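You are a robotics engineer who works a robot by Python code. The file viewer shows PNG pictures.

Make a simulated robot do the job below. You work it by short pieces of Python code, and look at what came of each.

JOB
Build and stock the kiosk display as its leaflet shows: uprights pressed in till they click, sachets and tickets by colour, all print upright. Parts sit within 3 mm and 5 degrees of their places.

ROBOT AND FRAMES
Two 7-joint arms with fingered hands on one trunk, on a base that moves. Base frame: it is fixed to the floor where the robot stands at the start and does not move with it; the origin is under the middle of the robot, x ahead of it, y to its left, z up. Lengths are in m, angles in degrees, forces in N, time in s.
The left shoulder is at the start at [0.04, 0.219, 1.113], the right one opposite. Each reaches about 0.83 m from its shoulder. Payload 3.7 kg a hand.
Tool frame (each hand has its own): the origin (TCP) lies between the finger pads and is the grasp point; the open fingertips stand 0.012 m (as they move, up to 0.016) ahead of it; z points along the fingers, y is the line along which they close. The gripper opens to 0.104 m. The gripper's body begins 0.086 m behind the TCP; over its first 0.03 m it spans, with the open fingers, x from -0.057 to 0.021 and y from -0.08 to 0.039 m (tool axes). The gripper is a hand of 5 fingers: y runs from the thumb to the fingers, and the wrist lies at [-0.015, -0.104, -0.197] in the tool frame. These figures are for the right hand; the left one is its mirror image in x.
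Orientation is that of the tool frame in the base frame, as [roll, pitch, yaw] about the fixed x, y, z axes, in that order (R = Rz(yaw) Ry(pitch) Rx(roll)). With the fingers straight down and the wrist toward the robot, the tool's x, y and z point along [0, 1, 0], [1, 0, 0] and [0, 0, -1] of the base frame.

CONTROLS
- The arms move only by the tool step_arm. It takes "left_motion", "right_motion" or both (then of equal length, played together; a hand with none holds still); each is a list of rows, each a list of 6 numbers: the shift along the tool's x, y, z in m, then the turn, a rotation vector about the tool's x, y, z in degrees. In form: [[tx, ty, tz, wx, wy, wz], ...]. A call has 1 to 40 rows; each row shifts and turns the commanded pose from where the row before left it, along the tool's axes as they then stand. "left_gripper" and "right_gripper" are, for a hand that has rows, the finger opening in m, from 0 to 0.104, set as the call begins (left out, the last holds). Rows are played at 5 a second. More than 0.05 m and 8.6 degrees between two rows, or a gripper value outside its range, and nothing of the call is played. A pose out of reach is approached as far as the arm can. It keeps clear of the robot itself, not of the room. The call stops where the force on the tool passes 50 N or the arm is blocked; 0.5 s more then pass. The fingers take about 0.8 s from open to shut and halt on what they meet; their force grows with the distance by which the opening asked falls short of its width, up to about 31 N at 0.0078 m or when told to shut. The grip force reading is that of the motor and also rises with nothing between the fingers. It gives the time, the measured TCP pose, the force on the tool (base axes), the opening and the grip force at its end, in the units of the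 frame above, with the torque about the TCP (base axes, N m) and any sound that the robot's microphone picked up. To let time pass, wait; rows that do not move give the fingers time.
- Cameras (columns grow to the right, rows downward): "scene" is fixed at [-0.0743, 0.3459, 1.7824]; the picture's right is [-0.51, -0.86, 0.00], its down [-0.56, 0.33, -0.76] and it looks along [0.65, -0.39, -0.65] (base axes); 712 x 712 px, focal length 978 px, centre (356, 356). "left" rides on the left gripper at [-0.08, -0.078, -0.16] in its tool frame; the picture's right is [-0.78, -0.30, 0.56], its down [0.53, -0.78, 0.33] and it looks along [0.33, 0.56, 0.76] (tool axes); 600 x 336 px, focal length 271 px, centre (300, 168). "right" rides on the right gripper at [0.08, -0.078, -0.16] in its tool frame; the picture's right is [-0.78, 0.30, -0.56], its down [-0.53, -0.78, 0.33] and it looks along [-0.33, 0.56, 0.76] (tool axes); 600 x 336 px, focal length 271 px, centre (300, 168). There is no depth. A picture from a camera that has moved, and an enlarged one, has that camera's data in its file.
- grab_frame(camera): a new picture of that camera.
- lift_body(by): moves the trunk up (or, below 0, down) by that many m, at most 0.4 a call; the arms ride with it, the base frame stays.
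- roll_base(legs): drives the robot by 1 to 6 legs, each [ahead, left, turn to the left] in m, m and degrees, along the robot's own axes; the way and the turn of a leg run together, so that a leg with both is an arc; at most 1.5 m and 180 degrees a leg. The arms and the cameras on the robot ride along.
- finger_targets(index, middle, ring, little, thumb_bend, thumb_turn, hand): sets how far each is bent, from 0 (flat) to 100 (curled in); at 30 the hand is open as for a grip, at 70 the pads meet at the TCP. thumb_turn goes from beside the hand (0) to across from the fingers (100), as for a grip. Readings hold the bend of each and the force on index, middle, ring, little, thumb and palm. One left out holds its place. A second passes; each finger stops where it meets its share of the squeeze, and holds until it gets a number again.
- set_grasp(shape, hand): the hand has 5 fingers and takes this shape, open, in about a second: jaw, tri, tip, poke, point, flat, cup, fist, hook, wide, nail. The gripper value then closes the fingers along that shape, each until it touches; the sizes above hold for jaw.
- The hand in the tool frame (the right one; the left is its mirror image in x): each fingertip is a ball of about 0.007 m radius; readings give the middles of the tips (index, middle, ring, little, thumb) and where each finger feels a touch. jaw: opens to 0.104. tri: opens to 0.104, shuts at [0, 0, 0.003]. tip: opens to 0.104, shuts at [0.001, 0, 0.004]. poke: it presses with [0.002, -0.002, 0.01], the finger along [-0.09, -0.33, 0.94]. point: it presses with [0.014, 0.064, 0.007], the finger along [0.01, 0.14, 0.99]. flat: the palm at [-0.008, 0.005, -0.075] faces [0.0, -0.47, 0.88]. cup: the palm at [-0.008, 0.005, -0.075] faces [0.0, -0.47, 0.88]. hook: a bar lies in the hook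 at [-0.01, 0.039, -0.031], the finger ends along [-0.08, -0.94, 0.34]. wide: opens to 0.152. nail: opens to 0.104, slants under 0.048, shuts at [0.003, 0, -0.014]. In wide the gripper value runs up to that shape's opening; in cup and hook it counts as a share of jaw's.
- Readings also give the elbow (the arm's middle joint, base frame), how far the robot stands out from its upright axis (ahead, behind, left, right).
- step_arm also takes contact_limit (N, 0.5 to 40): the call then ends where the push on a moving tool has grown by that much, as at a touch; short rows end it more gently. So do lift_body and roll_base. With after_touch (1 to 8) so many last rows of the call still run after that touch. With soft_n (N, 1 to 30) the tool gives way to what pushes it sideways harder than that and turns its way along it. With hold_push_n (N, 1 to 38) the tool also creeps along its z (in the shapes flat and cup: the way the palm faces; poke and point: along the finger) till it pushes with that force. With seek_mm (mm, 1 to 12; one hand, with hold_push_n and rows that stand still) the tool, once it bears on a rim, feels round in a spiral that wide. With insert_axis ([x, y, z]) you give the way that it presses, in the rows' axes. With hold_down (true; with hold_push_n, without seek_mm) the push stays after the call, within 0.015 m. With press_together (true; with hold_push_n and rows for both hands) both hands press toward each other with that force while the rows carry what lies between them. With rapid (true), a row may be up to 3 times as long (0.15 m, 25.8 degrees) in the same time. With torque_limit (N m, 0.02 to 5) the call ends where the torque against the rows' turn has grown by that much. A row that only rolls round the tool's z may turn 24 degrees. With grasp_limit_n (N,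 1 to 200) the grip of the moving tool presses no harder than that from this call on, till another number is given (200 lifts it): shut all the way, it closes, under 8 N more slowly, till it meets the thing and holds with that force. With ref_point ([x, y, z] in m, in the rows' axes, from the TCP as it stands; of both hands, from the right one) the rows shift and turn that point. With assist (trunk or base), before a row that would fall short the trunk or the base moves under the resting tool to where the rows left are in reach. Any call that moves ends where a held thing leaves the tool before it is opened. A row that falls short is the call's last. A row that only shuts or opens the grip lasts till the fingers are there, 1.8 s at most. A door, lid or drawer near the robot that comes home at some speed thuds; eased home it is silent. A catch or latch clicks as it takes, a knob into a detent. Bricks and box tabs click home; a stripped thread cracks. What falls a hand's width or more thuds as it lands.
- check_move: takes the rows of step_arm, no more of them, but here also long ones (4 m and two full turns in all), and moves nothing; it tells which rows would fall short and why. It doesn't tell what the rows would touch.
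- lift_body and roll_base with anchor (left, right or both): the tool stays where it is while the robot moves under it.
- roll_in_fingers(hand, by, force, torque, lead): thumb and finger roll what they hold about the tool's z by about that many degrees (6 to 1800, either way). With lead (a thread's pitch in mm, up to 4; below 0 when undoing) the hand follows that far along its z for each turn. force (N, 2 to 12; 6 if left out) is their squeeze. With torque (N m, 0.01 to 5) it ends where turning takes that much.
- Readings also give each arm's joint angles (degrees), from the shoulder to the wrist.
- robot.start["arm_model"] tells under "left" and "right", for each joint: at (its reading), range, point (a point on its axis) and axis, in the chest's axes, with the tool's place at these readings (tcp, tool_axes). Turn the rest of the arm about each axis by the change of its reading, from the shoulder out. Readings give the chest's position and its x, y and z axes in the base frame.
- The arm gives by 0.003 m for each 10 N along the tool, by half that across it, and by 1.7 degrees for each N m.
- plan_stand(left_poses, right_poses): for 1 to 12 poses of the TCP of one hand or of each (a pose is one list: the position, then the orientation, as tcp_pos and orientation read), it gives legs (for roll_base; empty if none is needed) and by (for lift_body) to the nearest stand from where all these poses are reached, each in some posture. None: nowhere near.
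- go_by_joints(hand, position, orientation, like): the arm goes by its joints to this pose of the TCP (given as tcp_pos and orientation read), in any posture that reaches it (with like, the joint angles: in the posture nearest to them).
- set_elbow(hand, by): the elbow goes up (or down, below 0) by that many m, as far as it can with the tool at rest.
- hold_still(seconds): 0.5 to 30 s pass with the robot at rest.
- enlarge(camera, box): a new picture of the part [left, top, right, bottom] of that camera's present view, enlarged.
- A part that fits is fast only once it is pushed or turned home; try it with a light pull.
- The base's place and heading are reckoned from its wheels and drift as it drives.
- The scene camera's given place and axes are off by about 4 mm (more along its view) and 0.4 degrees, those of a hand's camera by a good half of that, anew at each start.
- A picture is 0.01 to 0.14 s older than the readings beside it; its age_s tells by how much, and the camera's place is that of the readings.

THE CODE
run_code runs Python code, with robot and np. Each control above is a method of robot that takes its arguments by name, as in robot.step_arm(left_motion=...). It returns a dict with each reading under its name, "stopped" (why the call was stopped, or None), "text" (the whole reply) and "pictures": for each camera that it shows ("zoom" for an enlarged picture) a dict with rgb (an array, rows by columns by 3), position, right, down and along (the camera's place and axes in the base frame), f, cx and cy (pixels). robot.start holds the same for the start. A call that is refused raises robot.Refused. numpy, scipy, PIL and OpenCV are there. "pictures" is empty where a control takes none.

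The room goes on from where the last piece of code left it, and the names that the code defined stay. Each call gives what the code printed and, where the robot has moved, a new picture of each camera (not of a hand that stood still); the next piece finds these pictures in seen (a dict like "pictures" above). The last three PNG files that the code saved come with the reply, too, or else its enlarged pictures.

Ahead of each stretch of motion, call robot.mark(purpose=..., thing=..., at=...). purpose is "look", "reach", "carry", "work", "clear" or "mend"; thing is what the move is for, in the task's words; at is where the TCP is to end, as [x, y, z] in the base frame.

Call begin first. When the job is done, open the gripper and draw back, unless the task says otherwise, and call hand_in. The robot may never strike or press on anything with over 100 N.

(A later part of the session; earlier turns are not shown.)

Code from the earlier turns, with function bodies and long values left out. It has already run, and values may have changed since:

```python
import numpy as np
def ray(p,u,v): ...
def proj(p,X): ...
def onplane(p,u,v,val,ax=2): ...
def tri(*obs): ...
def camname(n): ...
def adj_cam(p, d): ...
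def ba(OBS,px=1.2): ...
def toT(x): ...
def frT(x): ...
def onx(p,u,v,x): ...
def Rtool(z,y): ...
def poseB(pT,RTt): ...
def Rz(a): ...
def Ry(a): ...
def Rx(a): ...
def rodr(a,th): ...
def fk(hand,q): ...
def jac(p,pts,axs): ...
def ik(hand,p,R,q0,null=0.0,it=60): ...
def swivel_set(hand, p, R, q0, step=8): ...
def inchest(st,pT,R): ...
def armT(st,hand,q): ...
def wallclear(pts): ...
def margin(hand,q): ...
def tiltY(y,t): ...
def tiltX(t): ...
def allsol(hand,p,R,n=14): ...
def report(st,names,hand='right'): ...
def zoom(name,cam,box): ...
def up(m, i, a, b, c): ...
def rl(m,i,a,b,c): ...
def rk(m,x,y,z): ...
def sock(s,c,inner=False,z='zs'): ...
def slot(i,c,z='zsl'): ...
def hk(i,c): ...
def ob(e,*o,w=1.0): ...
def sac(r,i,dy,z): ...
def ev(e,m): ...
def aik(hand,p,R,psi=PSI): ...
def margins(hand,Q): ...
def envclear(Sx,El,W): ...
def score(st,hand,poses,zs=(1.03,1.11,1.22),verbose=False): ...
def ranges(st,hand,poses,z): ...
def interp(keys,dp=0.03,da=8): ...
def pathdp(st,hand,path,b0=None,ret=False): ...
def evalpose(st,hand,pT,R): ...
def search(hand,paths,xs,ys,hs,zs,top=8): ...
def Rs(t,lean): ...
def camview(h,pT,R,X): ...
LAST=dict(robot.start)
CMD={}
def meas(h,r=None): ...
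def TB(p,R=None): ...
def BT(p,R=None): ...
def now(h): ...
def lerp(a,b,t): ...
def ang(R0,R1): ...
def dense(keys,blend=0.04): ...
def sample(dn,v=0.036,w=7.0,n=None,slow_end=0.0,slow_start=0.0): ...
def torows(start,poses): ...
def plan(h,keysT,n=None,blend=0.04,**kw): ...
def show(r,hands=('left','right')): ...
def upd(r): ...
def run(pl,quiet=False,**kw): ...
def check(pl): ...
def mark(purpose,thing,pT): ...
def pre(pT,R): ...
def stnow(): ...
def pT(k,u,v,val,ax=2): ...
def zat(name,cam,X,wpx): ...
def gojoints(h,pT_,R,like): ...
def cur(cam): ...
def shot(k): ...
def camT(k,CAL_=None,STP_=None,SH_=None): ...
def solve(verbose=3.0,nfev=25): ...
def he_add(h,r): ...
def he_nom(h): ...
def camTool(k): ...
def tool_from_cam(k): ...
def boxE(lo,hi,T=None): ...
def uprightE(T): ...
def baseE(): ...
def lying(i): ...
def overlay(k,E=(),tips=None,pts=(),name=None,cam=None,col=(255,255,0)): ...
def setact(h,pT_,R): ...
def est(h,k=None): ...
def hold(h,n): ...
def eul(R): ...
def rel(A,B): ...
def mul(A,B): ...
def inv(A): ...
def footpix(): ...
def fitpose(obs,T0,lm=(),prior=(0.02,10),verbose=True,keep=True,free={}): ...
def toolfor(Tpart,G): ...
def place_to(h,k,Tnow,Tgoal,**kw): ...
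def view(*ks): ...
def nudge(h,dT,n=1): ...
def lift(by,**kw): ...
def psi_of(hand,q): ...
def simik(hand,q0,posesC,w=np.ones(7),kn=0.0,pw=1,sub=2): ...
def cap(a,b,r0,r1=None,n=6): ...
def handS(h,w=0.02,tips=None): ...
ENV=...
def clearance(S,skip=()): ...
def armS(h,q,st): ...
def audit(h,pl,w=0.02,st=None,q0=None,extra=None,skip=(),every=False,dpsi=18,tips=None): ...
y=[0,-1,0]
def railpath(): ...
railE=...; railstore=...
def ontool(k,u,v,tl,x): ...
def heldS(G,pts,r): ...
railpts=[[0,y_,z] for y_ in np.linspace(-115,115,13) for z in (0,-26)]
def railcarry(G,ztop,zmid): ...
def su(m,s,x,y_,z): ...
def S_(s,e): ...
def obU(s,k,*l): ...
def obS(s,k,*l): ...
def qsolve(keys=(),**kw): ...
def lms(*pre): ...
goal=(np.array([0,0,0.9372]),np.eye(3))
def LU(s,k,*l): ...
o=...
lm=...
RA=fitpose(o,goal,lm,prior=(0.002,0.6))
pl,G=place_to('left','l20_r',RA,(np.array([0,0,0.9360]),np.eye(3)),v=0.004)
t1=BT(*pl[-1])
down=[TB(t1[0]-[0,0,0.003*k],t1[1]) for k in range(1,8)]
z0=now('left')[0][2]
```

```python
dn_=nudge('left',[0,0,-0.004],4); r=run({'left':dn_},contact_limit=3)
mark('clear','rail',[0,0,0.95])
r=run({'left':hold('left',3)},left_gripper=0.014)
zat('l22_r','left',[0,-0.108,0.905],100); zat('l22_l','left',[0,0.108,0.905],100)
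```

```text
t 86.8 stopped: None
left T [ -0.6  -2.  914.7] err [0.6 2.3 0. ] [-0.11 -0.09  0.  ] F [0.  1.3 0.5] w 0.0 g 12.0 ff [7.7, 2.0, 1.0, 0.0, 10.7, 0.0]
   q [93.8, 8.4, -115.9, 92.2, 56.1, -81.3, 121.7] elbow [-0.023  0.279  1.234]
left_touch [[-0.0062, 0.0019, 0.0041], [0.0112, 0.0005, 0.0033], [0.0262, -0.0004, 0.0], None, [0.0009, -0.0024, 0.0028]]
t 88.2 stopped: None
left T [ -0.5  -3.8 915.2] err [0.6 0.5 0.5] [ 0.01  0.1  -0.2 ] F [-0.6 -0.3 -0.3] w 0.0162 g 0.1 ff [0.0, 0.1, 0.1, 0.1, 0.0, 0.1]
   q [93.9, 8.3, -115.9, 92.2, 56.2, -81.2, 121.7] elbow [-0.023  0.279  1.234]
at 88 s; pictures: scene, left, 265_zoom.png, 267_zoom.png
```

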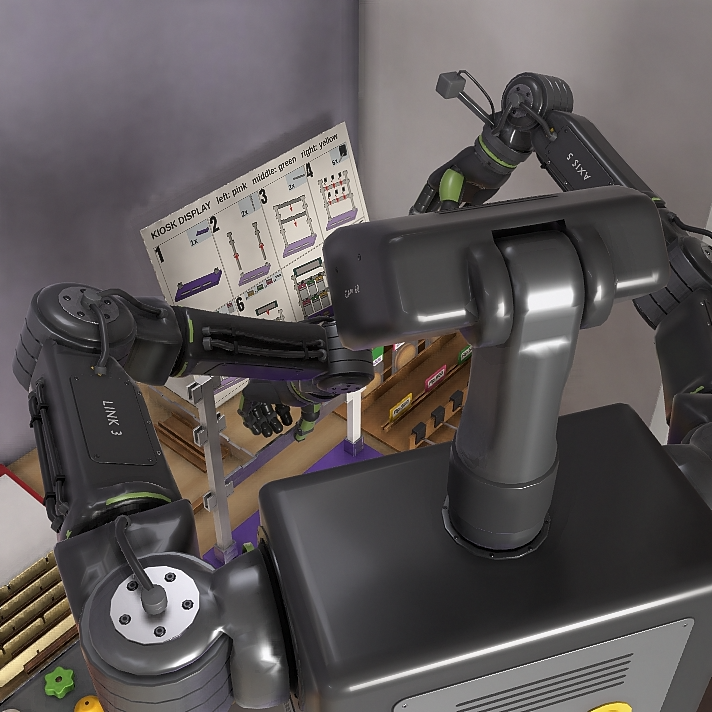

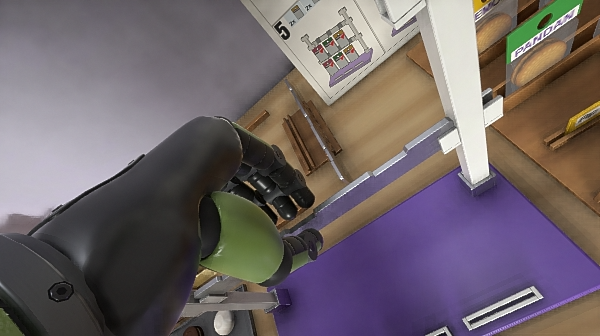

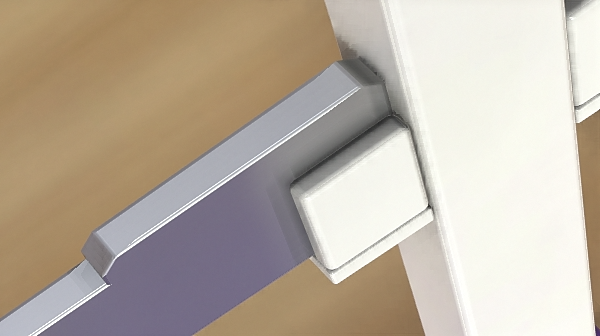

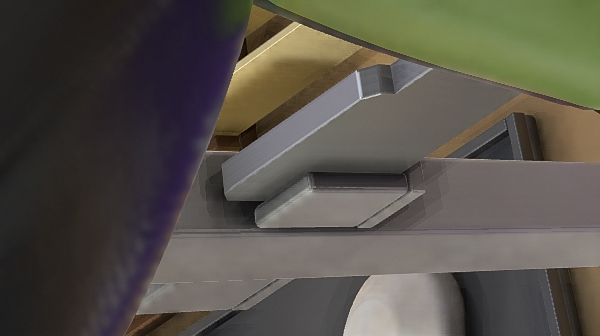

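```python
o=[('l22_r','rt,-RL,0',337,61),('l22_r','-rt,-RL,0',360,86),('l22_r','-rt,-RO,-rc',383,81),('l22_r','rt,-86,0',93,232),('l22_r','-rt,-86,0',114,257),('l22_l','rt,RL,0',223,163),('l22_l','-rt,RL,0',226,193),('l22_l','rt,86,0',356,70),('l22_l','-rt,86,0',362,98)]
lm=LU(-1,'l22_r',('-pa,8,p1',409,126),('-pa,c,p1',301,196),('-pa,c,p1-pf',334,285),('-pa,8,p1-pf',434,219),('-pa,-8,p1-pf',579,124))+LU(1,'l22_l',('-pa,-c,p1',312,189),('-pa,-8,p1',257,227),('-pa,-c,p1-pf',425,191))
RLOW=fitpose(o,(np.array([0,0,0.916]),np.eye(3)),lm,prior=([.0005,.001,.002],[.2,1,.2]))
ENV['railLo']=([-2.5,-116,890],[2.5,116,917])
setact('left',*est('left','l22_r')); s=BT(*CMD['left']); R2=tiltY(y,3); g2=np.array([0.187,-0.0147,0.7885]); endp=(g2+[0,0,0.148],R2)
keys=[(s[0]+[0,0,0.04],s[1],0.02),([0.05,0,1.0],lerp(s,endp,0.2)[1],0.04),([0.14,0.0,0.995],lerp(s,endp,0.75)[1],0.04),endp]
pl=plan('left',keys,slow_start=0.02); qe=audit('left',pl[2:],w=0.016)
st2=(*stnow()[:3],stnow()[3]-0.13); audit('left',[TB(g2+[0,0,0.018],R2),TB(g2,R2)],w=0.016,st=st2,q0=qe,skip=('table',))
check({'left':pl})
```

```text
fit p [ -0.   -0.8 915.8] eul [ 0.01 -0.36 -0.16] rms 1.5 sd [0.14 0.12 0.22] [0.13 0.94 0.08] {}
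    ('l22_r', 'su(m,-1,-pa,pw,p1)', 301, 196) [1.1 4.6]
audit: joint margin (27, 13) end q [ 80  12 -88  28 112 -54 -52] psi 88 {'hand/leaf2': (24, 13), 'hand/railLo': (42, 0), 'hand/upL': (44, 2), 'hand/leaf3': (51, 13), 'arm/upL': (53, 5), 'hand/leaf1': (54, 13)}
audit: joint margin (23, 1) end q [ 79  10 -87  25 112 -53 -55] psi 87 {'hand/leaf1': (-10, 0), 'hand/leaf2': (23, 0), 'arm/upL': (31, 1), 'hand/upL': (70, 0), 'hand/railLo': (74, 1), 'hand/leaf3': (85, 0)}
{'left': 16} every row is in reach
at 88 s; pictures: scene
```

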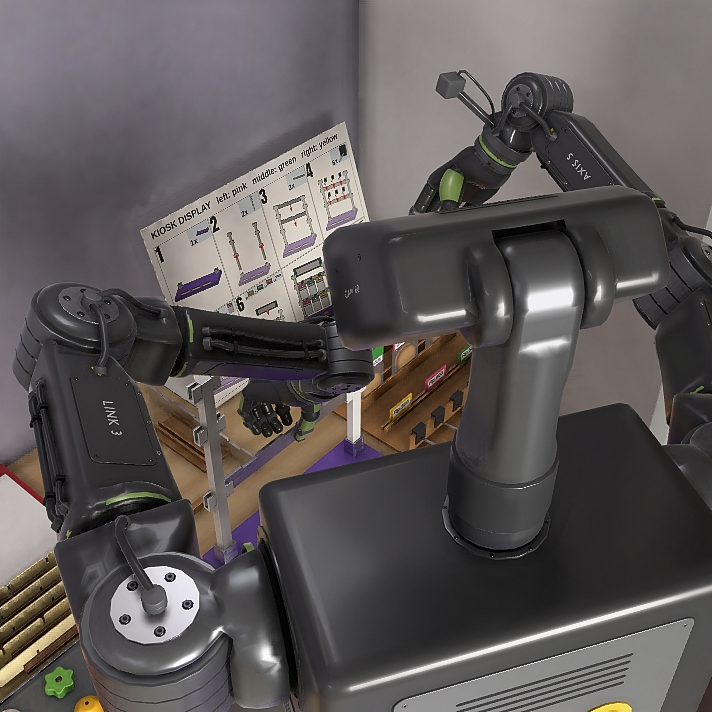

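```python
for k in ('leaf1','leaf2','leaf3'): ENV.pop(k)
for i,z in enumerate(range(765,1060,20)): ENV['leaf%d'%i]=([224+0.35*(z-765),-470,z],[360,-46,z+20])
g2=np.array([0.180,-0.0147,0.7885]); endp=(g2+[0,0,0.148],R2)
keys=[(s[0]+[0,0,0.04],s[1],0.02),([0.05,0,1.0],lerp(s,endp,0.2)[1],0.04),([0.135,0.0,0.995],lerp(s,endp,0.75)[1],0.04),endp]
pl=plan('left',keys,slow_start=0.02); qe=audit('left',pl[2:],w=0.016); audit('left',[TB(g2+[0,0,0.018],R2),TB(g2,R2)],w=0.016,st=st2,q0=qe,skip=('table',))
if check({'left':pl}):
    mark('reach','second rail',g2)
    r=run({'left':pl})
    audit('left',[TB(g2+[0,0,0.018],R2),TB(g2,R2)],w=0.016,st=(*stnow()[:3],stnow()[3]-0.13),skip=('table',),dpsi=8)
```

```text
audit: joint margin (32, 13) end q [ 81  14 -89  33 111 -52 -49] psi 90 {'hand/railLo': (42, 0), 'hand/upL': (44, 2), 'hand/leaf7': (52, 13), 'arm/upL': (53, 5), 'hand/leaf8': (53, 13), 'hand/leaf9': (58, 13)}
audit: joint margin (29, 1) end q [ 79  13 -88  31 111 -52 -51] psi 89 {'hand/leaf1': (8, 1), 'hand/leaf2': (8, 1), 'hand/leaf3': (14, 1), 'hand/leaf0': (16, 1), 'hand/leaf4': (20, 1), 'hand/leaf5': (27, 1)}
{'left': 16} every row is in reach
t 91.9 stopped: None
left T [182.5 -15.6 936.7] err [ 2.5 -0.9  0.2] [-0.3  -0.    0.17] F [-0.5  0.3  0.6] w 0.0162 g 0.0 ff [0.0, 0.0, 0.0, 0.0, 0.1, 0.0]
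   q [81.5, 15.2, -89.8, 35.2, 112.2, -52.3, -49.1] elbow [-0.011  0.312  1.175]
audit: joint margin (29, 1) end q [ 79  13 -88  31 111 -51 -51] psi 89 {'hand/leaf1': (8, 1), 'hand/leaf2': (8, 1), 'hand/leaf3': (14, 1), 'hand/leaf0': (16, 1), 'hand/leaf4': (20, 1), 'hand/leaf5': (27, 1)}
at 92 s; pictures: scene, left
```

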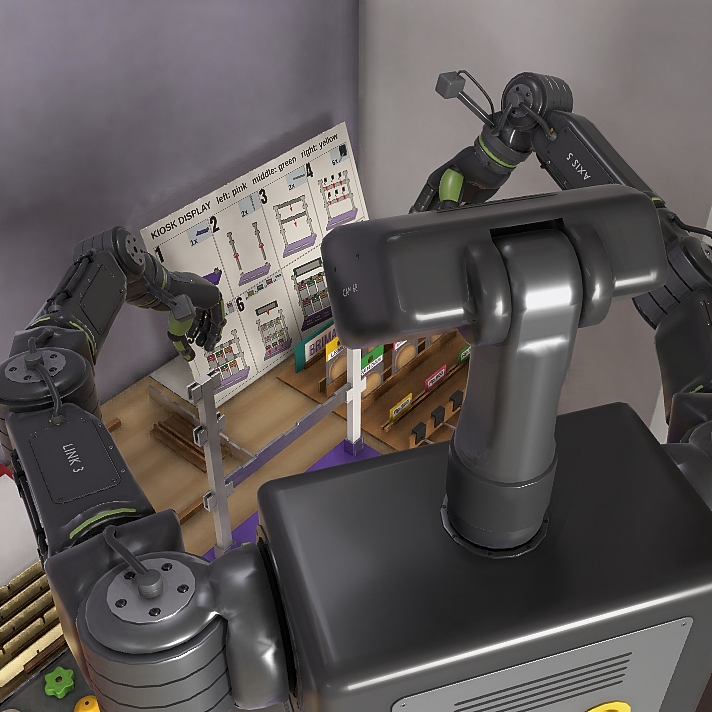

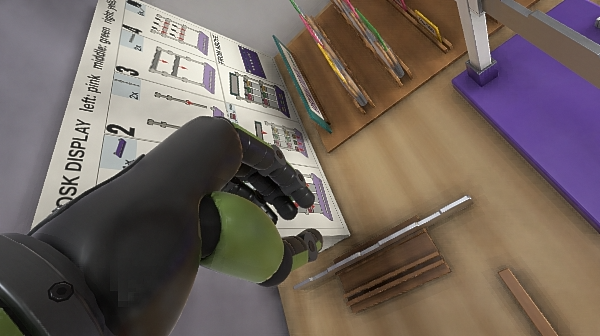

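```python
r=lift(-0.128)
zat('l23_a','left',[0.16,-0.0147,0.79],150); overlay('l23_a',railE(railstore(2)),LAST['left_fingertips']); print(est('left'))
```

```text
t 94.2 stopped: None
left T [181.4 -14.  809.6] err [1.4 0.7 1.1] [-0.3  -0.1   0.17] F [-0.5  0.7 -0.1] w 0.0162 g 0.0 ff [0.1, 0.0, 0.0, 0.0, 0.0, 0.1]
   q [82.1, 15.1, -91.5, 35.1, 113.9, -51.9, -49.3] elbow [-0.011  0.31   1.053]
right T [ -22.9 -232.   957.4] err [-0.6 -1.1  0.4] [ 0.07 -0.07 -0.2 ] F [ 0.3 -0.5 -0.4] w 0.1037 g 0.0 ff [0.1, 0.0, 0.1, 0.0, 0.0, 0.0]
   q [80.0, 28.4, -51.2, 49.9, -96.2, 88.2, -146.1] elbow [-0.365 -0.221  1.058]
[-0.332, 0.14]
(array([ 0.182 , -0.0139,  0.8088]), array([[ 0.9986,  0.0019,  0.0537],
       [ 0.0022, -1.    , -0.0045],
       [ 0.0537,  0.0046, -0.9985]]))
at 94 s; pictures: scene, right, left, ov_l23_a.png
```

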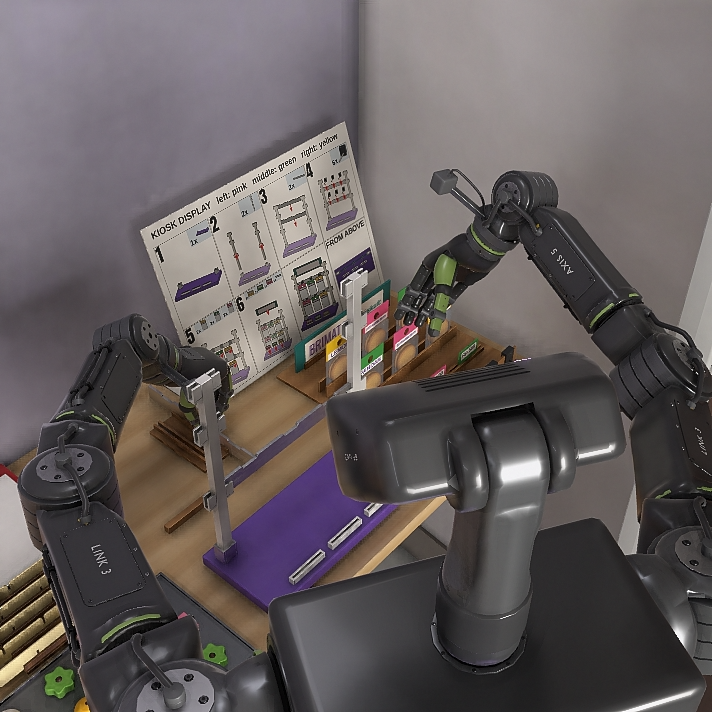

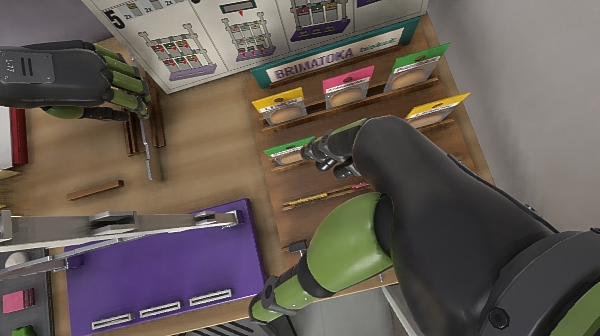

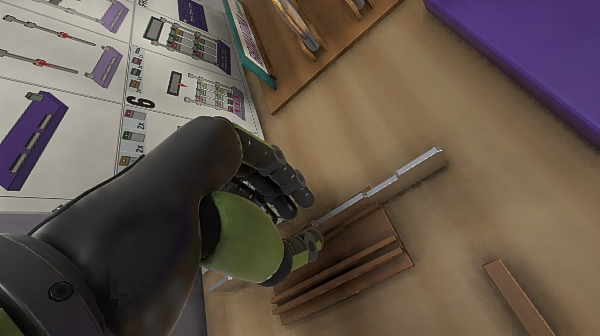

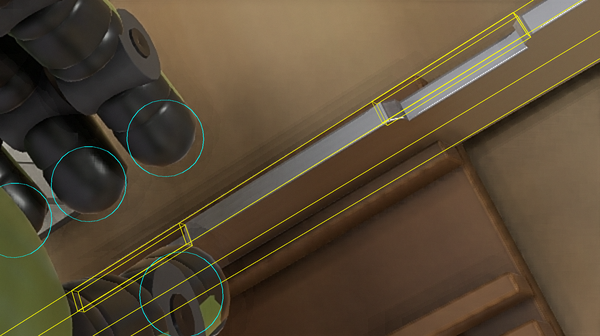

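```python
setact('left',*est('left','l23_a'))
r=run({'left':plan('left',[(g2+[0,0.0004,0],R2)],v=0.008)},contact_limit=4)
if not r['stopped']:
    r=run({'left':hold('left',4)},left_gripper=0.0,grasp_limit_n=12)
    mark('carry','second rail',[0,-0.02,1.025])
    r=run({'left':plan('left',[(g2+[-0.001,0.0004,0.022],R2)],v=0.008)})
    r=lift(0.128)
    zoom('l24_e','left',[340,100,480,178]); zoom('l24_n','left',[290,160,400,222]); zat('s24','scene',[0.197,-0.0147,0.945],170)
```

```text
t 96.0 stopped: None
left T [180.  -14.8 787.7] err [ 0.  -0.5 -0.8] [0.2  0.3  0.29] F [ 0.9 -0.4 -0.1] w 0.0162 g 0.0 ff [0.0, 0.1, 0.1, 0.0, 0.0, 0.1]
   q [79.9, 13.6, -90.6, 32.2, 113.7, -51.5, -51.3] elbow [-0.015  0.3    1.04 ]
t 98.0 stopped: None
left T [179.5 -14.9 788. ] err [-0.5 -0.6 -0.5] [0.2  0.3  0.09] F [ 0.4 -1.2  0.1] w 0.0016 g 11.6 ff [4.4, 4.2, 3.1, 0.0, 10.1, 0.0]
   q [79.9, 13.9, -90.7, 32.9, 113.6, -51.4, -51.1] elbow [-0.013  0.304  1.042]
left_touch [[-0.0072, 0.0, 0.0039], [0.0111, 0.0009, 0.004], [0.0278, 0.0008, 0.0021], None, [0.0004, -0.0024, 0.0024]]
t 99.5 stopped: None
left T [177.3 -14.7 810.6] err [-1.7 -0.4  0.1] [0.1  0.4  0.19] F [-0.6  1.  -1.2] w 0.0012 g 12.5 ff [5.7, 4.0, 0.2, 0.0, 9.9, 0.0]
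   q [82.0, 15.4, -90.8, 36.4, 112.3, -52.4, -47.7] elbow [-0.009  0.312  1.054]
left_touch [[-0.0062, 0.0022, 0.0037], [0.011, -0.0006, 0.003], [0.0273, -0.0007, 0.005], None, [0.0001, -0.0033, 0.0031]]
t 101.8 stopped: None
left T [176.5 -13.9 937. ] err [-2.5  0.4 -1.5] [-0.    0.4   0.08] F [0.4 0.1 0. ] w 0.0022 g 12.0 ff [5.7, 3.6, 0.5, 0.0, 9.6, 0.0]
   q [83.0, 16.0, -93.4, 37.4, 114.6, -51.6, -47.5] elbow [-0.006  0.314  1.185]
right T [ -21.4 -230.4 1083.8] err [ 0.9  0.5 -1.2] [0.13 0.12 0.  ] F [-0.3 -0.1 -0.3] w 0.1037 g 0.1 ff [0.0, 0.1, 0.1, 0.1, 0.0, 0.0]
   q [80.2, 28.7, -51.9, 50.4, -95.7, 88.0, -145.7] elbow [-0.368 -0.22   1.187]
left_touch [[-0.0073, 0.0017, 0.0021], [0.0106, 0.0001, 0.0031], [0.0265, -0.0011, 0.0047], None, [0.0, -0.0028, 0.0018]]
[-0.46, 0.012]
at 102 s; pictures: scene, right, left, 283_zoom.png, 284_zoom.png, 286_zoom.png
```

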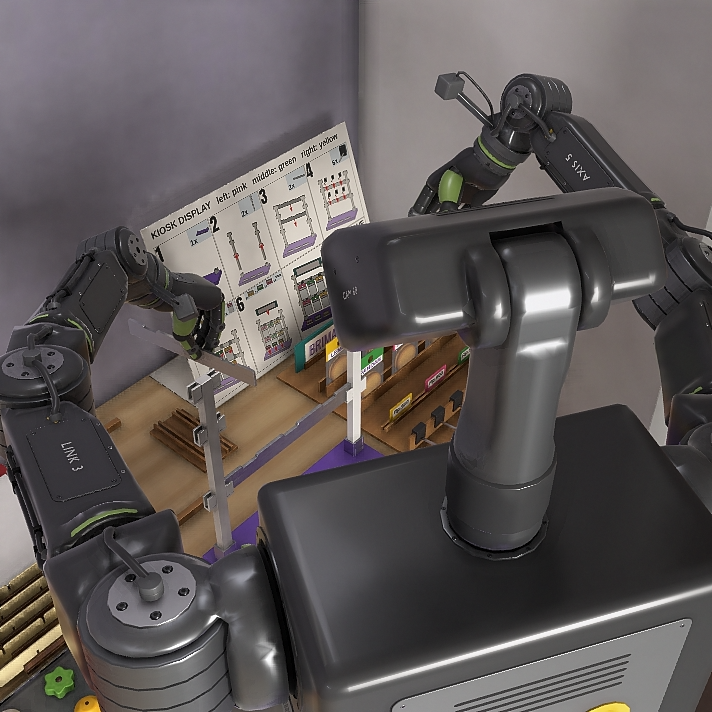

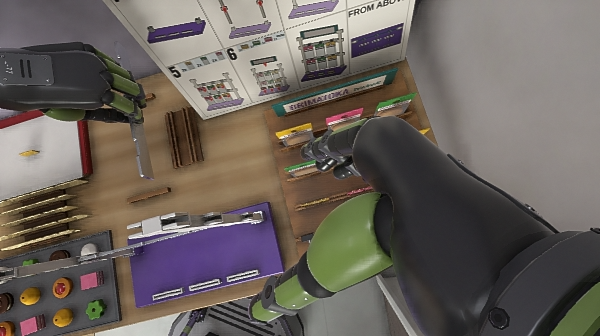

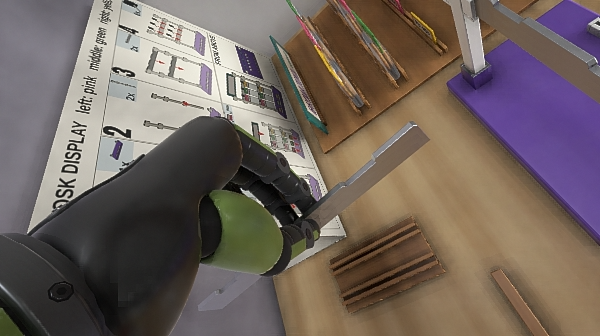

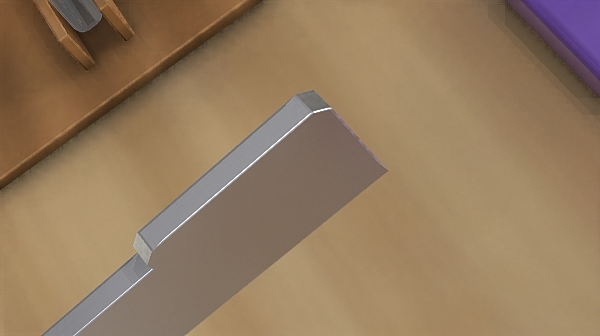

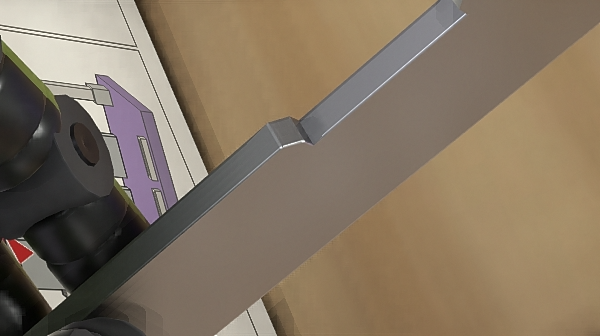

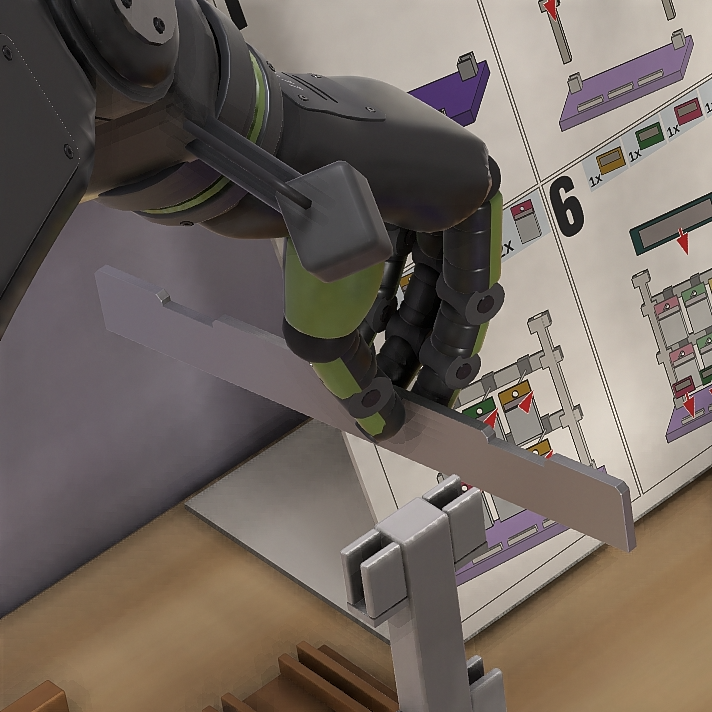

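```python
o=[('l24_e','rt,-RL,0',296,94),('l24_e','-rt,-RL,0',313,113),('l24_e','rt,-RO,-rc',314,90),('l24_e','-rt,-RO,-rc',332,108),('l24_e','-rt,-RO,-rh',388,170),('l24_e','rt,-86,0',138,232),('l24_e','-rt,-86,0',153,251),
('l24_n','rt,-58,0',266,123),('l24_n','-rt,-58,0',281,148),
('s24','-rt,-RO,-rc',620,491),('s24','rt,-RO,-rc',628,484),('s24','-rt,-RO,-rh',628,551),('s24','rt,-RO,-rh',637,544),('s24','-rt,RL,0',95,272),('s24','rt,RL,0',106,265),('s24','-rt,RO,-rh',106,330),('s24','0,86,0',161,293)]
RA=fitpose(o,(np.array([0.199,-0.0147,0.942]),Rz(-90)))
tl=tool_from_cam('l24_e'); G=rel(tl,RA); print(G[0],eul(RA[1]@Rz(90)))
setact('left',*tl)
def railcarry2(G,ztop):
    hov=toolfor((np.array([0.017,0,ztop]),np.eye(3)),G); s=BT(*CMD['left'])
    v1=lerp(s,hov,0.3); v1=(np.array([0.15,-0.005,1.0]),v1[1],0.05); v2=lerp(s,hov,0.85); v2=(np.array([0.08,-0.015,1.055]),v2[1],0.04)
    return plan('left',[v1,v2,(hov[0]+[0.012,0,0.003],hov[1],0.01),hov],slow_end=0.05),hov
pl,hov=railcarry2(G,1.0515); print(hov[1].round(2))
audit('left',pl,w=0.004,extra=heldS(G,railpts,0.002),dpsi=15); check({'left':pl})
```

```text
fit p [200.  -12.8 938.7] eul [ -4.56   1.53 -84.14] rms 1.1 sd [0.59 0.47 0.62] [0.54 0.12 0.11] {}
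[ 0.0196 -0.0016 -0.0013] [1.53 4.56 5.98]
[[ 0.1   0.99  0.03]
 [ 0.99 -0.1   0.12]
 [ 0.13  0.02 -0.99]]
audit: joint margin (26, 13) end q [ 111    3 -114   82   78  -84  102] psi 130 {'held/upR': (9, 14), 'held/upL': (9, 14), 'held/back': (45, 0), 'held/leaf7': (45, 0), 'held/leaf8': (46, 0), 'held/leaf6': (46, 0)}
{'left': 15} every row is in reach
at 102 s; pictures: scene
```

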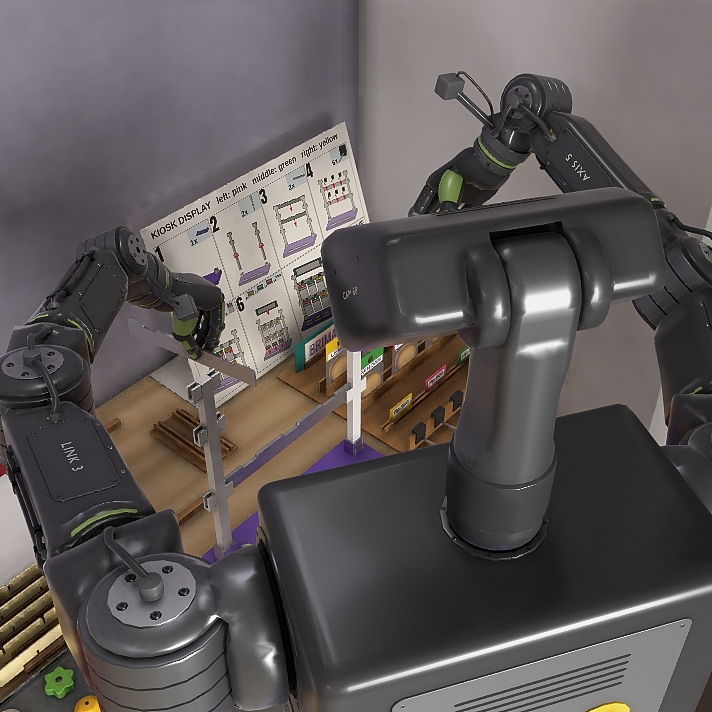

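```python
r=run({'left':pl+[pl[-1]]})
zat('l25_r','left',[0.008,-0.10,1.035],130); zat('l25_l','left',[0.005,0.108,1.03],120); zat('s25','scene',[0.01,0.09,1.04],110)
```

```text
t 106.1 stopped: None
left T [  14.2  -20.4 1048.4] err [-2.6 -1.   0.6] [ 0.19 -0.48 -0.42] F [ 0.2  0.6 -1.1] w 0.0022 g 12.0 ff [5.1, 5.0, 0.0, 0.1, 10.2, 0.0]
   q [111.7, 3.4, -114.6, 83.8, 78.1, -85.3, 102.8] elbow [-0.052  0.263  1.333]
left_touch [[-0.0075, 0.0019, 0.0029], [0.0106, -0.0001, 0.0029], None, None, [0.0014, -0.0026, 0.0032]]
at 106 s; pictures: scene, left, 292_zoom.png, 294_zoom.png, 296_zoom.png
```

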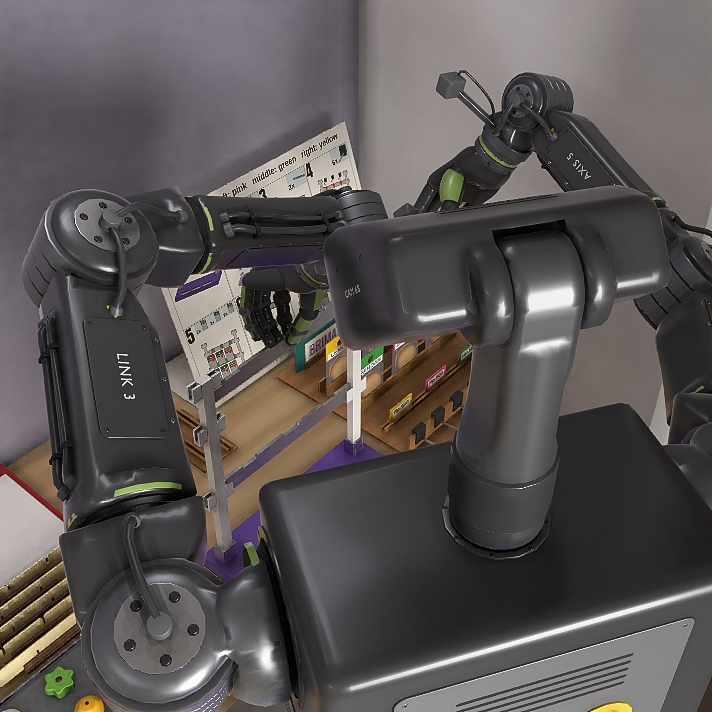

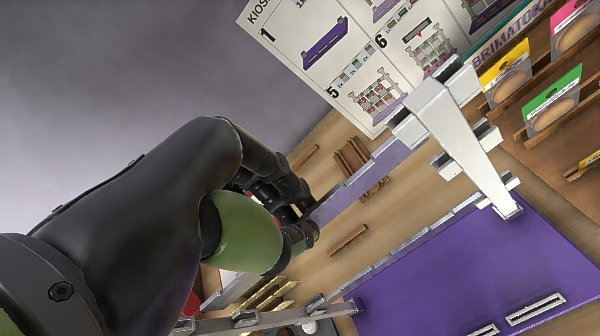

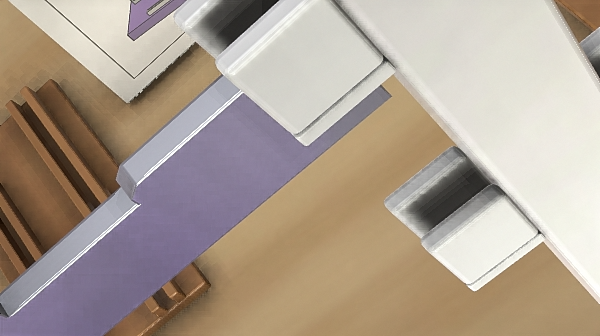

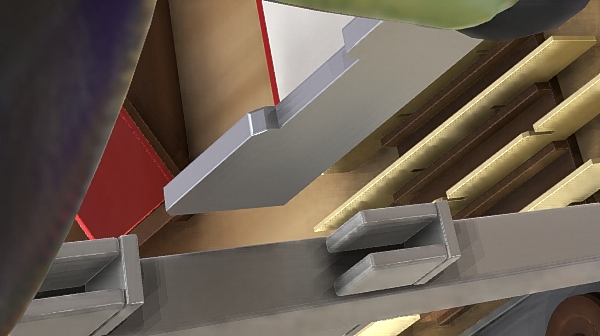

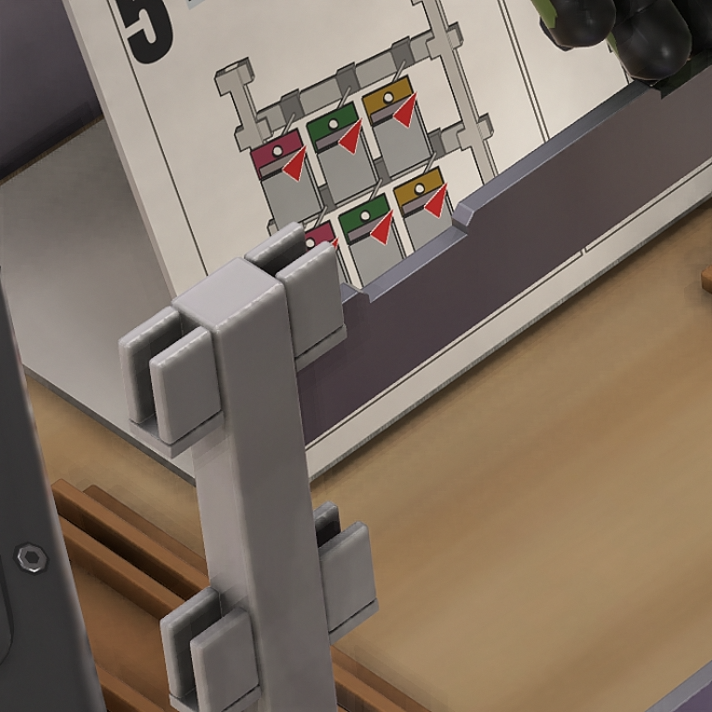

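```python
zat('r25','right',[0.005,-0.115,1.04],150)
o=[('l25_r','-rt,-RO,-rh',392,96),('l25_r','rt,-86,0',121,164),('l25_r','-rt,-86,0',136,184),('l25_r','-rt,-58,0',6,316),
('l25_l','rt,RL,0',164,187),('l25_l','-rt,RL,0',167,211),('l25_l','-rt,RO,-rh',284,205),('l25_l','rt,86,0',248,112),('l25_l','-rt,86,0',253,136),('l25_l','rt,58,0',342,28),('l25_l','-rt,58,0',348,52),
('s25','-rt,86,0',357,290),('s25','rt,58,0',459,202),('s25','-rt,58,0',475,211)]
lm=LU(-1,'l25_r',('pa,c,p2',383,201),('pa,8,p2',453,145),('-pa,c,p2',431,252),('-pa,c,p2-pf',476,292),('-pa,8,p2-pf',545,239),('-pa,c,L',228,76),('-pa,c,L-pf',308,147),('-pa,8,L-pf',395,71))+LU(1,'l25_l',('pa,-c,p2',363,209),('-pa,-c,p2',372,267),('pa,-8,p2',325,238),('-pa,-8,p2',335,296),('pa,-c,p2-pf',447,199),('-pa,-c,p2-pf',461,255),('pa,-c,L-pf',136,234),('-pa,-c,L-pf',144,302))
RA=fitpose(o,(np.array([0.017,0,1.0515]),np.eye(3)),lm)
overlay('r25',railE(RA))
```

```text
fit p [  14.8    0.2 1050.4] eul [ 0.58 -0.29  0.38] rms 2.8 sd [0.16 0.09 0.25] [0.14 0.45 0.09] {}
    ('l25_r', 'rt,-86,0', 121, 164) [ 6.9 -0.5]
    ('l25_r', '-rt,-86,0', 136, 184) [ 6.9 -1.3]
    ('l25_r', '-rt,-58,0', 6, 316) [-16.9   0.9]
at 106 s; pictures: ov_r25.png
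```

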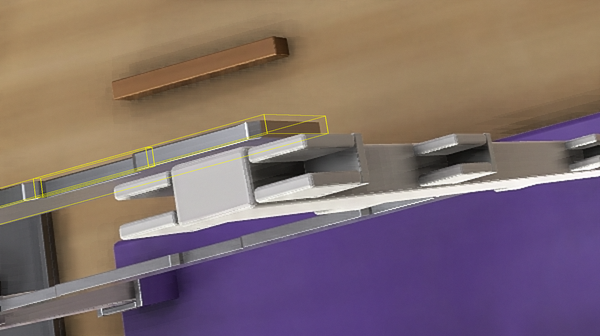

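```python
o=[x for x in o if x[2]!=6]+[('r25','rt,-RL,0',247,122),('r25','-rt,-RL,0',249,138),('r25','rt,-RO,-rc',263,119),('r25','rt,-RO,-rh',320,121),('r25','rt,-86,0',135,155),('r25','-rt,-86,0',137,170)]
lm+=LU(-1,'r25',('a,b,L',171,168),('a,-b,L',246,146),('-a,-b,L',253,204),('-a,b,L',178,226),('pa,-c,L',303,134),('-pa,-c,L',310,187),('pa,-c,p2',454,134),('-pa,-c,p2',461,173),('pa,c,L',113,187),('-pa,c,L',121,241))
RA=fitpose(o,RA,lm)
goal=(np.array([0.0001,-0.0003,1.0472]),np.eye(3))
if np.linalg.norm(RA[0]-[0.015,0,1.051])<0.004:
    pl,G=place_to('left','l25_r',RA,goal,v=0.004)
    r=run({'left':pl+[pl[-1]]},contact_limit=3.5)
    zat('l26_r','left',[0,-0.10,1.03],120); zat('l26_l','left',[0,0.108,1.027],100); zat('r26','right',[0.0,-0.105,1.04],130)
```

```text
fit p [  14.3    0.4 1051.5] eul [-0.18  0.38  0.01] rms 1.1 sd [0.1  0.09 0.14] [0.08 0.41 0.06] {}
t 107.7 stopped: None
left T [  -2.2  -19.1 1044.7] err [-2.2  0.8  0.9] [-0.19  0.31  0.  ] F [-1.  0.  0.] w 0.0014 g 12.5 ff [5.2, 5.1, 0.1, 0.0, 10.3, 0.1]
   q [111.6, 2.5, -114.1, 85.7, 78.1, -86.3, 105.3] elbow [-0.053  0.257  1.33 ]
left_touch [[-0.0063, 0.0024, 0.0042], [0.0103, 0.0004, 0.0033], None, None, [0.0013, -0.0032, 0.0026]]
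at 108 s; pictures: scene, left, 302_zoom.png, 304_zoom.png, 306_zoom.png
```

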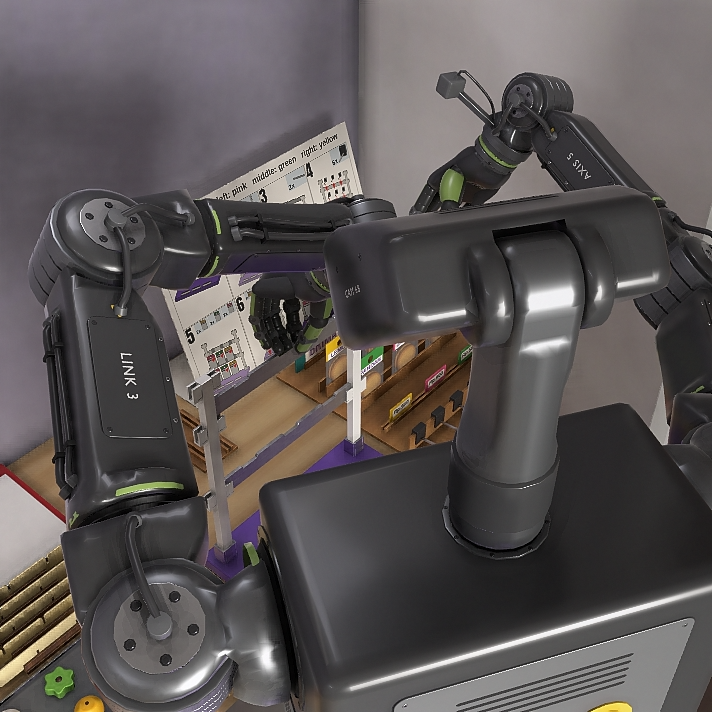

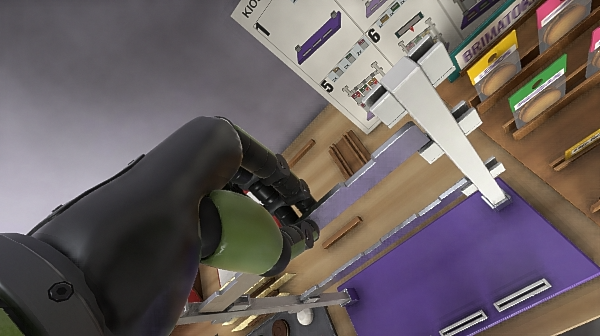

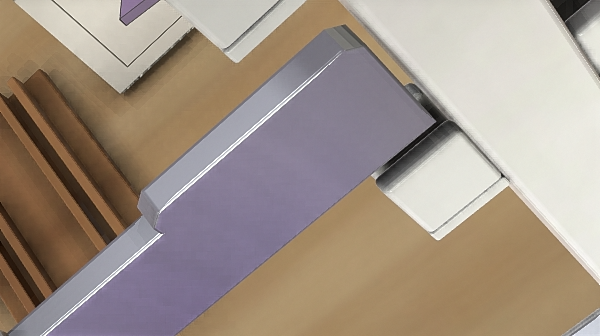

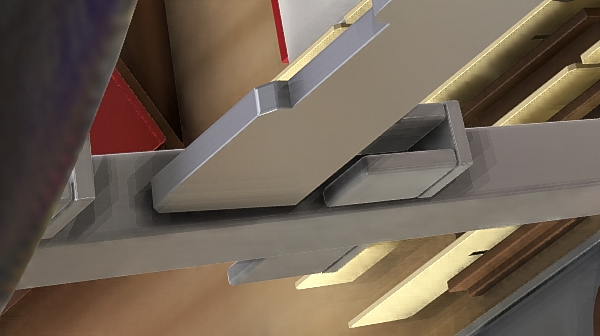

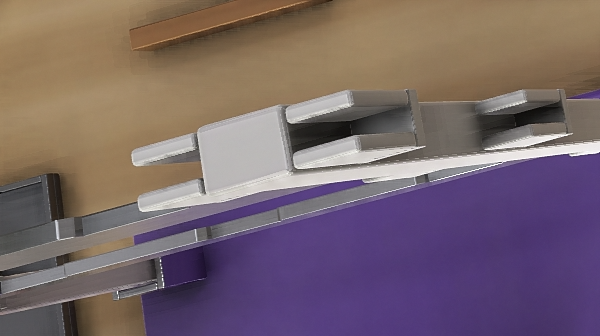

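```python
o=[('l26_r','rt,-RL,0',324,30),('l26_r','-rt,-RL,0',342,51),('l26_r','rt,-RO,-rc',345,24),('l26_r','-rt,-RO,-rc',364,45),('l26_r','-rt,-RO,-rh',437,122),('l26_r','rt,-86,0',142,190),('l26_r','-rt,-86,0',159,211),
('l26_l','rt,RL,0',151,180),('l26_l','-rt,RL,0',155,207),('l26_l','-rt,RO,-rh',297,205),('l26_l','rt,86,0',254,87),('l26_l','-rt,86,0',260,114),('r26','rt,-86,0',55,221),('r26','-rt,-86,0',57,239)]
lm=LU(-1,'l26_r',('-pa,c,p2',385,193),('-pa,c,p2-pf',438,241),('-pa,8,p2-pf',510,183),('-pa,c,L-pf',237,63),('pa,8,p2',412,83))+LU(1,'l26_l',('-pa,-c,p2',371,173),('-pa,-8,p2',326,207),('pa,-c,p2-pf',457,100),('-pa,-c,p2-pf',473,163),('-pa,-c,L-pf',96,196),('-pa,c,p2',229,285))+LU(-1,'r26',('a,b,L',197,128),('a,-b,L',284,105),('-a,-b,L',294,171),('-a,b,L',205,196),('pa,-c,L',351,90),('-pa,-c,L',360,152),('pa,-c,p2',526,90),('-pa,-c,p2',534,135),('pa,c,L',131,150),('-pa,c,L',140,212))
RA=fitpose(o,goal,lm,prior=(0.002,0.6))
print([ (RA[0]+RA[1]@np.array([0,s*0.11,-0.0255])).round(4)*1000 for s in (1,-1)])
```

```text
fit p [  -5.4    2.1 1057.9] eul [-4.79  2.1  -2.73] rms 9.7 sd [0.12 0.11 0.17] [0.07 0.32 0.06] {}
    ('l26_r', 'rt,-RL,0', 324, 30) [-8.7 -2.8]
    ('l26_r', '-rt,-RL,0', 342, 51) [-6.3 -1.4]
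    ('l26_r', 'rt,-RO,-rc', 345, 24) [-2.6 -6.2]
    ('l26_r', '-rt,-RO,-rc', 364, 45) [-0.7 -5. ]
    ('l26_r', '-rt,-RO,-rh', 437, 122) [11.8 -6.3]
    ('l26_r', 'rt,-86,0', 142, 190) [-18.3   8.1]
    ('l26_r', '-rt,-86,0', 159, 211) [-19.4  10.4]
    ('l26_l', '-rt,RO,-rh', 297, 205) [ 5.5 -8. ]
    ('l26_l', 'rt,86,0', 254, 87) [-7.2  6.4]
    ('l26_l', '-rt,86,0', 260, 114) [-10.   7.]
    ('r26', 'rt,-86,0', 55, 221) [35.  15.1]
    ('r26', '-rt,-86,0', 57, 239) [33.5 19.3]
    ('l26_r', 'su(m,-1,-pa,pw,p2)', 385, 193) [8.2 2.2]
    ('l26_r', 'su(m,-1,-pa,pw,L-pf)', 237, 63) [29.6 -1.1]
    ('l26_r', 'su(m,-1,pa,8,p2)', 412, 83) [5.4 4.1]
    ('l26_l', 'su(m,1,-pa,-pw,L-pf)', 96, 196) [10.7 -2.5]
    ('r26', 'su(m,-1,ua,uw,L)', 197, 128) [-8.3 -5.7]
    ('r26', 'su(m,-1,ua,-uw,L)', 284, 105) [-5.6 -3.8]
    ('r26', 'su(m,-1,-ua,-uw,L)', 294, 171) [-7.  -0.7]
    ('r26', 'su(m,-1,-ua,uw,L)', 205, 196) [-8.7 -4.7]
    ('r26', 'su(m,-1,pa,-pw,p2)', 526, 90) [-5.   0.2]
    ('r26', 'su(m,-1,-pa,-pw,p2)', 534, 135) [-5.3  2.8]
    ('r26', 'su(m,-1,pa,pw,L)', 131, 150) [-12.4  -8.1]
    ('r26', 'su(m,-1,-pa,pw,L)', 140, 212) [-15.1  -7.3]
[array([  -1.5,  109.5, 1023.3]), array([ -11.3, -109.5, 1041.7])]
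at 108 s; pictures: none, as the robot has not moved
```

```python
o=[(k,e.replace('-86','-58') if k=='r26' else e,u,v) for k,e,u,v in o]
RA=fitpose(o,goal,lm,prior=(0.002,0.6))
print([ (RA[0]+RA[1]@np.array([0,s*0.11,-0.0255])).round(4)*1000 for s in (1,-1)])
```

```text
fit p [  -0.9    0.3 1047.7] eul [0.42 1.52 0.16] rms 1.1 sd [0.13 0.1  0.19] [0.09 0.33 0.07] {}
[array([  -1.8,  110.4, 1023.1]), array([  -1.3, -109.5, 1021.4])]
at 108 s; pictures: none, as the robot has not moved
```

```python
pl,G=place_to('left','l26_r',RA,(np.array([0.0001,-0.0002,1.0462]),np.eye(3)),v=0.004)
pl=pl+[pl[-1]]; t1=BT(*pl[-1]); down=[TB(t1[0]-[0,0,0.003*k],t1[1]) for k in range(1,8)]
mark('carry','second rail',t1[0]-[0,0,0.021]); z0=now('left')[0][2]
r=run({'left':pl+down},contact_limit=3); print((z0-now('left')[0][2])*1000)
zat('l27_r','left',[0,-0.10,1.015],120); zat('l27_l','left',[0,0.108,1.015],100)
```

```text
t 110.3 stopped: stopped in row 9 (left hand): the force on the tool changed by as much as was asked; the commanded pose now lies on the row's line, as far along as the tool got
left T [   1.7  -20.5 1021.7] err [0. 0. 0.] [0. 0. 0.] F [1.2 1.8 0.8] w 0.0011 g 12.2 ff [5.5, 5.9, 0.6, 0.0, 10.3, 0.1]
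   q [110.1, 1.1, -116.8, 86.1, 75.9, -84.9, 108.8] elbow [-0.054  0.251  1.321]
left_touch [[-0.0067, 0.002, 0.0048], [0.011, 0.0003, 0.0032], [0.0259, -0.0014, 0.0052], None, [0.0014, -0.0033, 0.0022]]
22.999999999999908
at 110 s; pictures: scene, left, 310_zoom.png, 312_zoom.png
```

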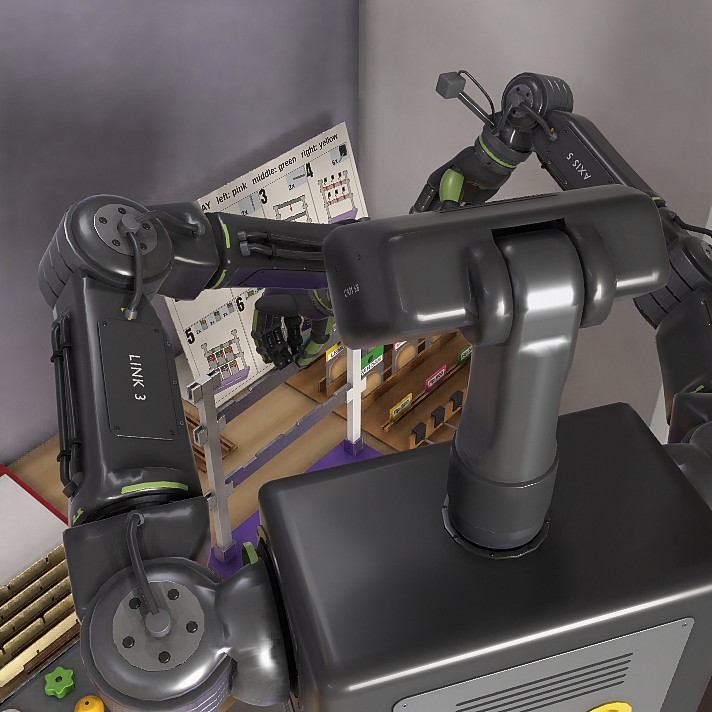

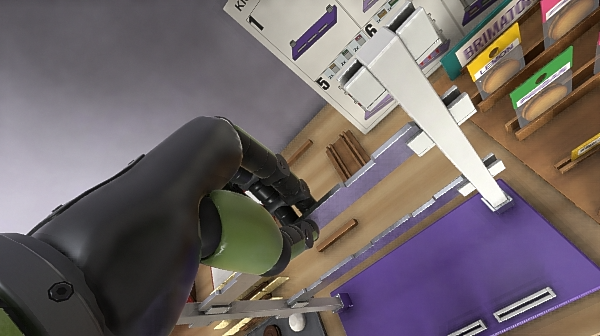

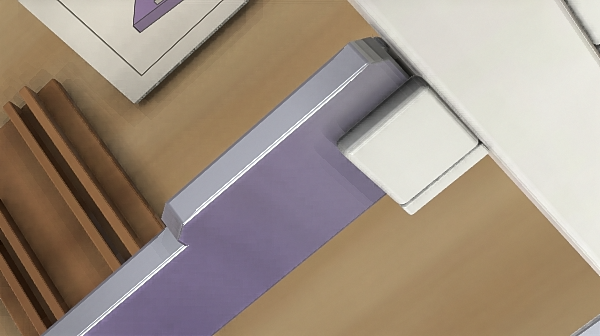

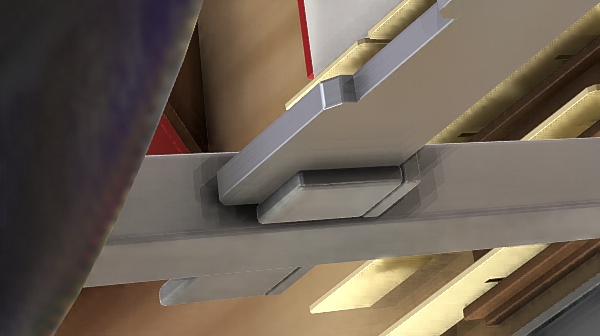

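```python
mark('clear','second rail',[0,-0.02,1.06])
r=run({'left':hold('left',3)},left_gripper=0.016)
zat('l28_r','left',[0,-0.10,1.015],120); zat('l28_l','left',[0,0.108,1.015],100)
ENV['railUp']=([-2.5,-116,1000],[2.5,116,1027])
st=stnow(); print(st)
for t_ in (30,40):
    Rh=tiltY([0,-1,0],t_)
    KH=[([-0.075,-0.428,0.79],Rh),([-0.075,-0.203,0.79],Rh),([-0.07,-0.15,0.9],Rh),([-0.02,-0.072,0.9],Rh),([-0.02,0.072,0.9],Rh),([-0.02,0.072,1.02],Rh),([-0.02,-0.072,1.02],Rh)]
    pH=interp(KH,0.06)
    for z in (1.11,1.22):
        for b in (0,1):
            v,Q,E=pathdp((*st[:3],z),'right',pH,b0=b,ret=True); print(t_,z,b,round(v,2))
            if v>0.5 and t_==30: print(np.c_[Q,E[:,0]].astype(int)[[0,4,7,9,12,14,-1]])
```

```text
t 111.7 stopped: None
left T [  -0.6  -20.8 1023.3] err [-2.2 -0.3  1.6] [0. 0. 0.] F [-0.7  0.2  0. ] w 0.0152 g 0.1 ff [0.1, 0.0, 0.0, 0.0, 0.0, 0.1]
   q [110.0, 1.1, -116.7, 86.1, 75.9, -84.9, 108.8] elbow [-0.055  0.248  1.326]
(np.float64(-0.45168061518572183), np.float64(0.25017298047481895), np.float64(-31.90143963970558), np.float64(1.2228))
30 1.11 0 0.29
30 1.11 1 0.44
30 1.22 0 0.32
30 1.22 1 0.67
[[  77   30 -133   47 -136   24  -35  130]
 [  81   25 -132   89 -153   63   -7  125]
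 [  93   27 -125  106 -143   77  -12  119]
 [  89   12 -120   97 -137   82  -10  119]
 [  86   -8 -116   92 -130   94   -2  119]
 [ 102   -5 -107   99 -116   98   -6  125]
 [ 106   14 -116  104 -122   85  -16  125]]
40 1.11 0 0.01
40 1.11 1 0.19
40 1.22 0 0.24
40 1.22 1 -0.3
at 112 s; pictures: scene, left, 316_zoom.png, 318_zoom.png
```

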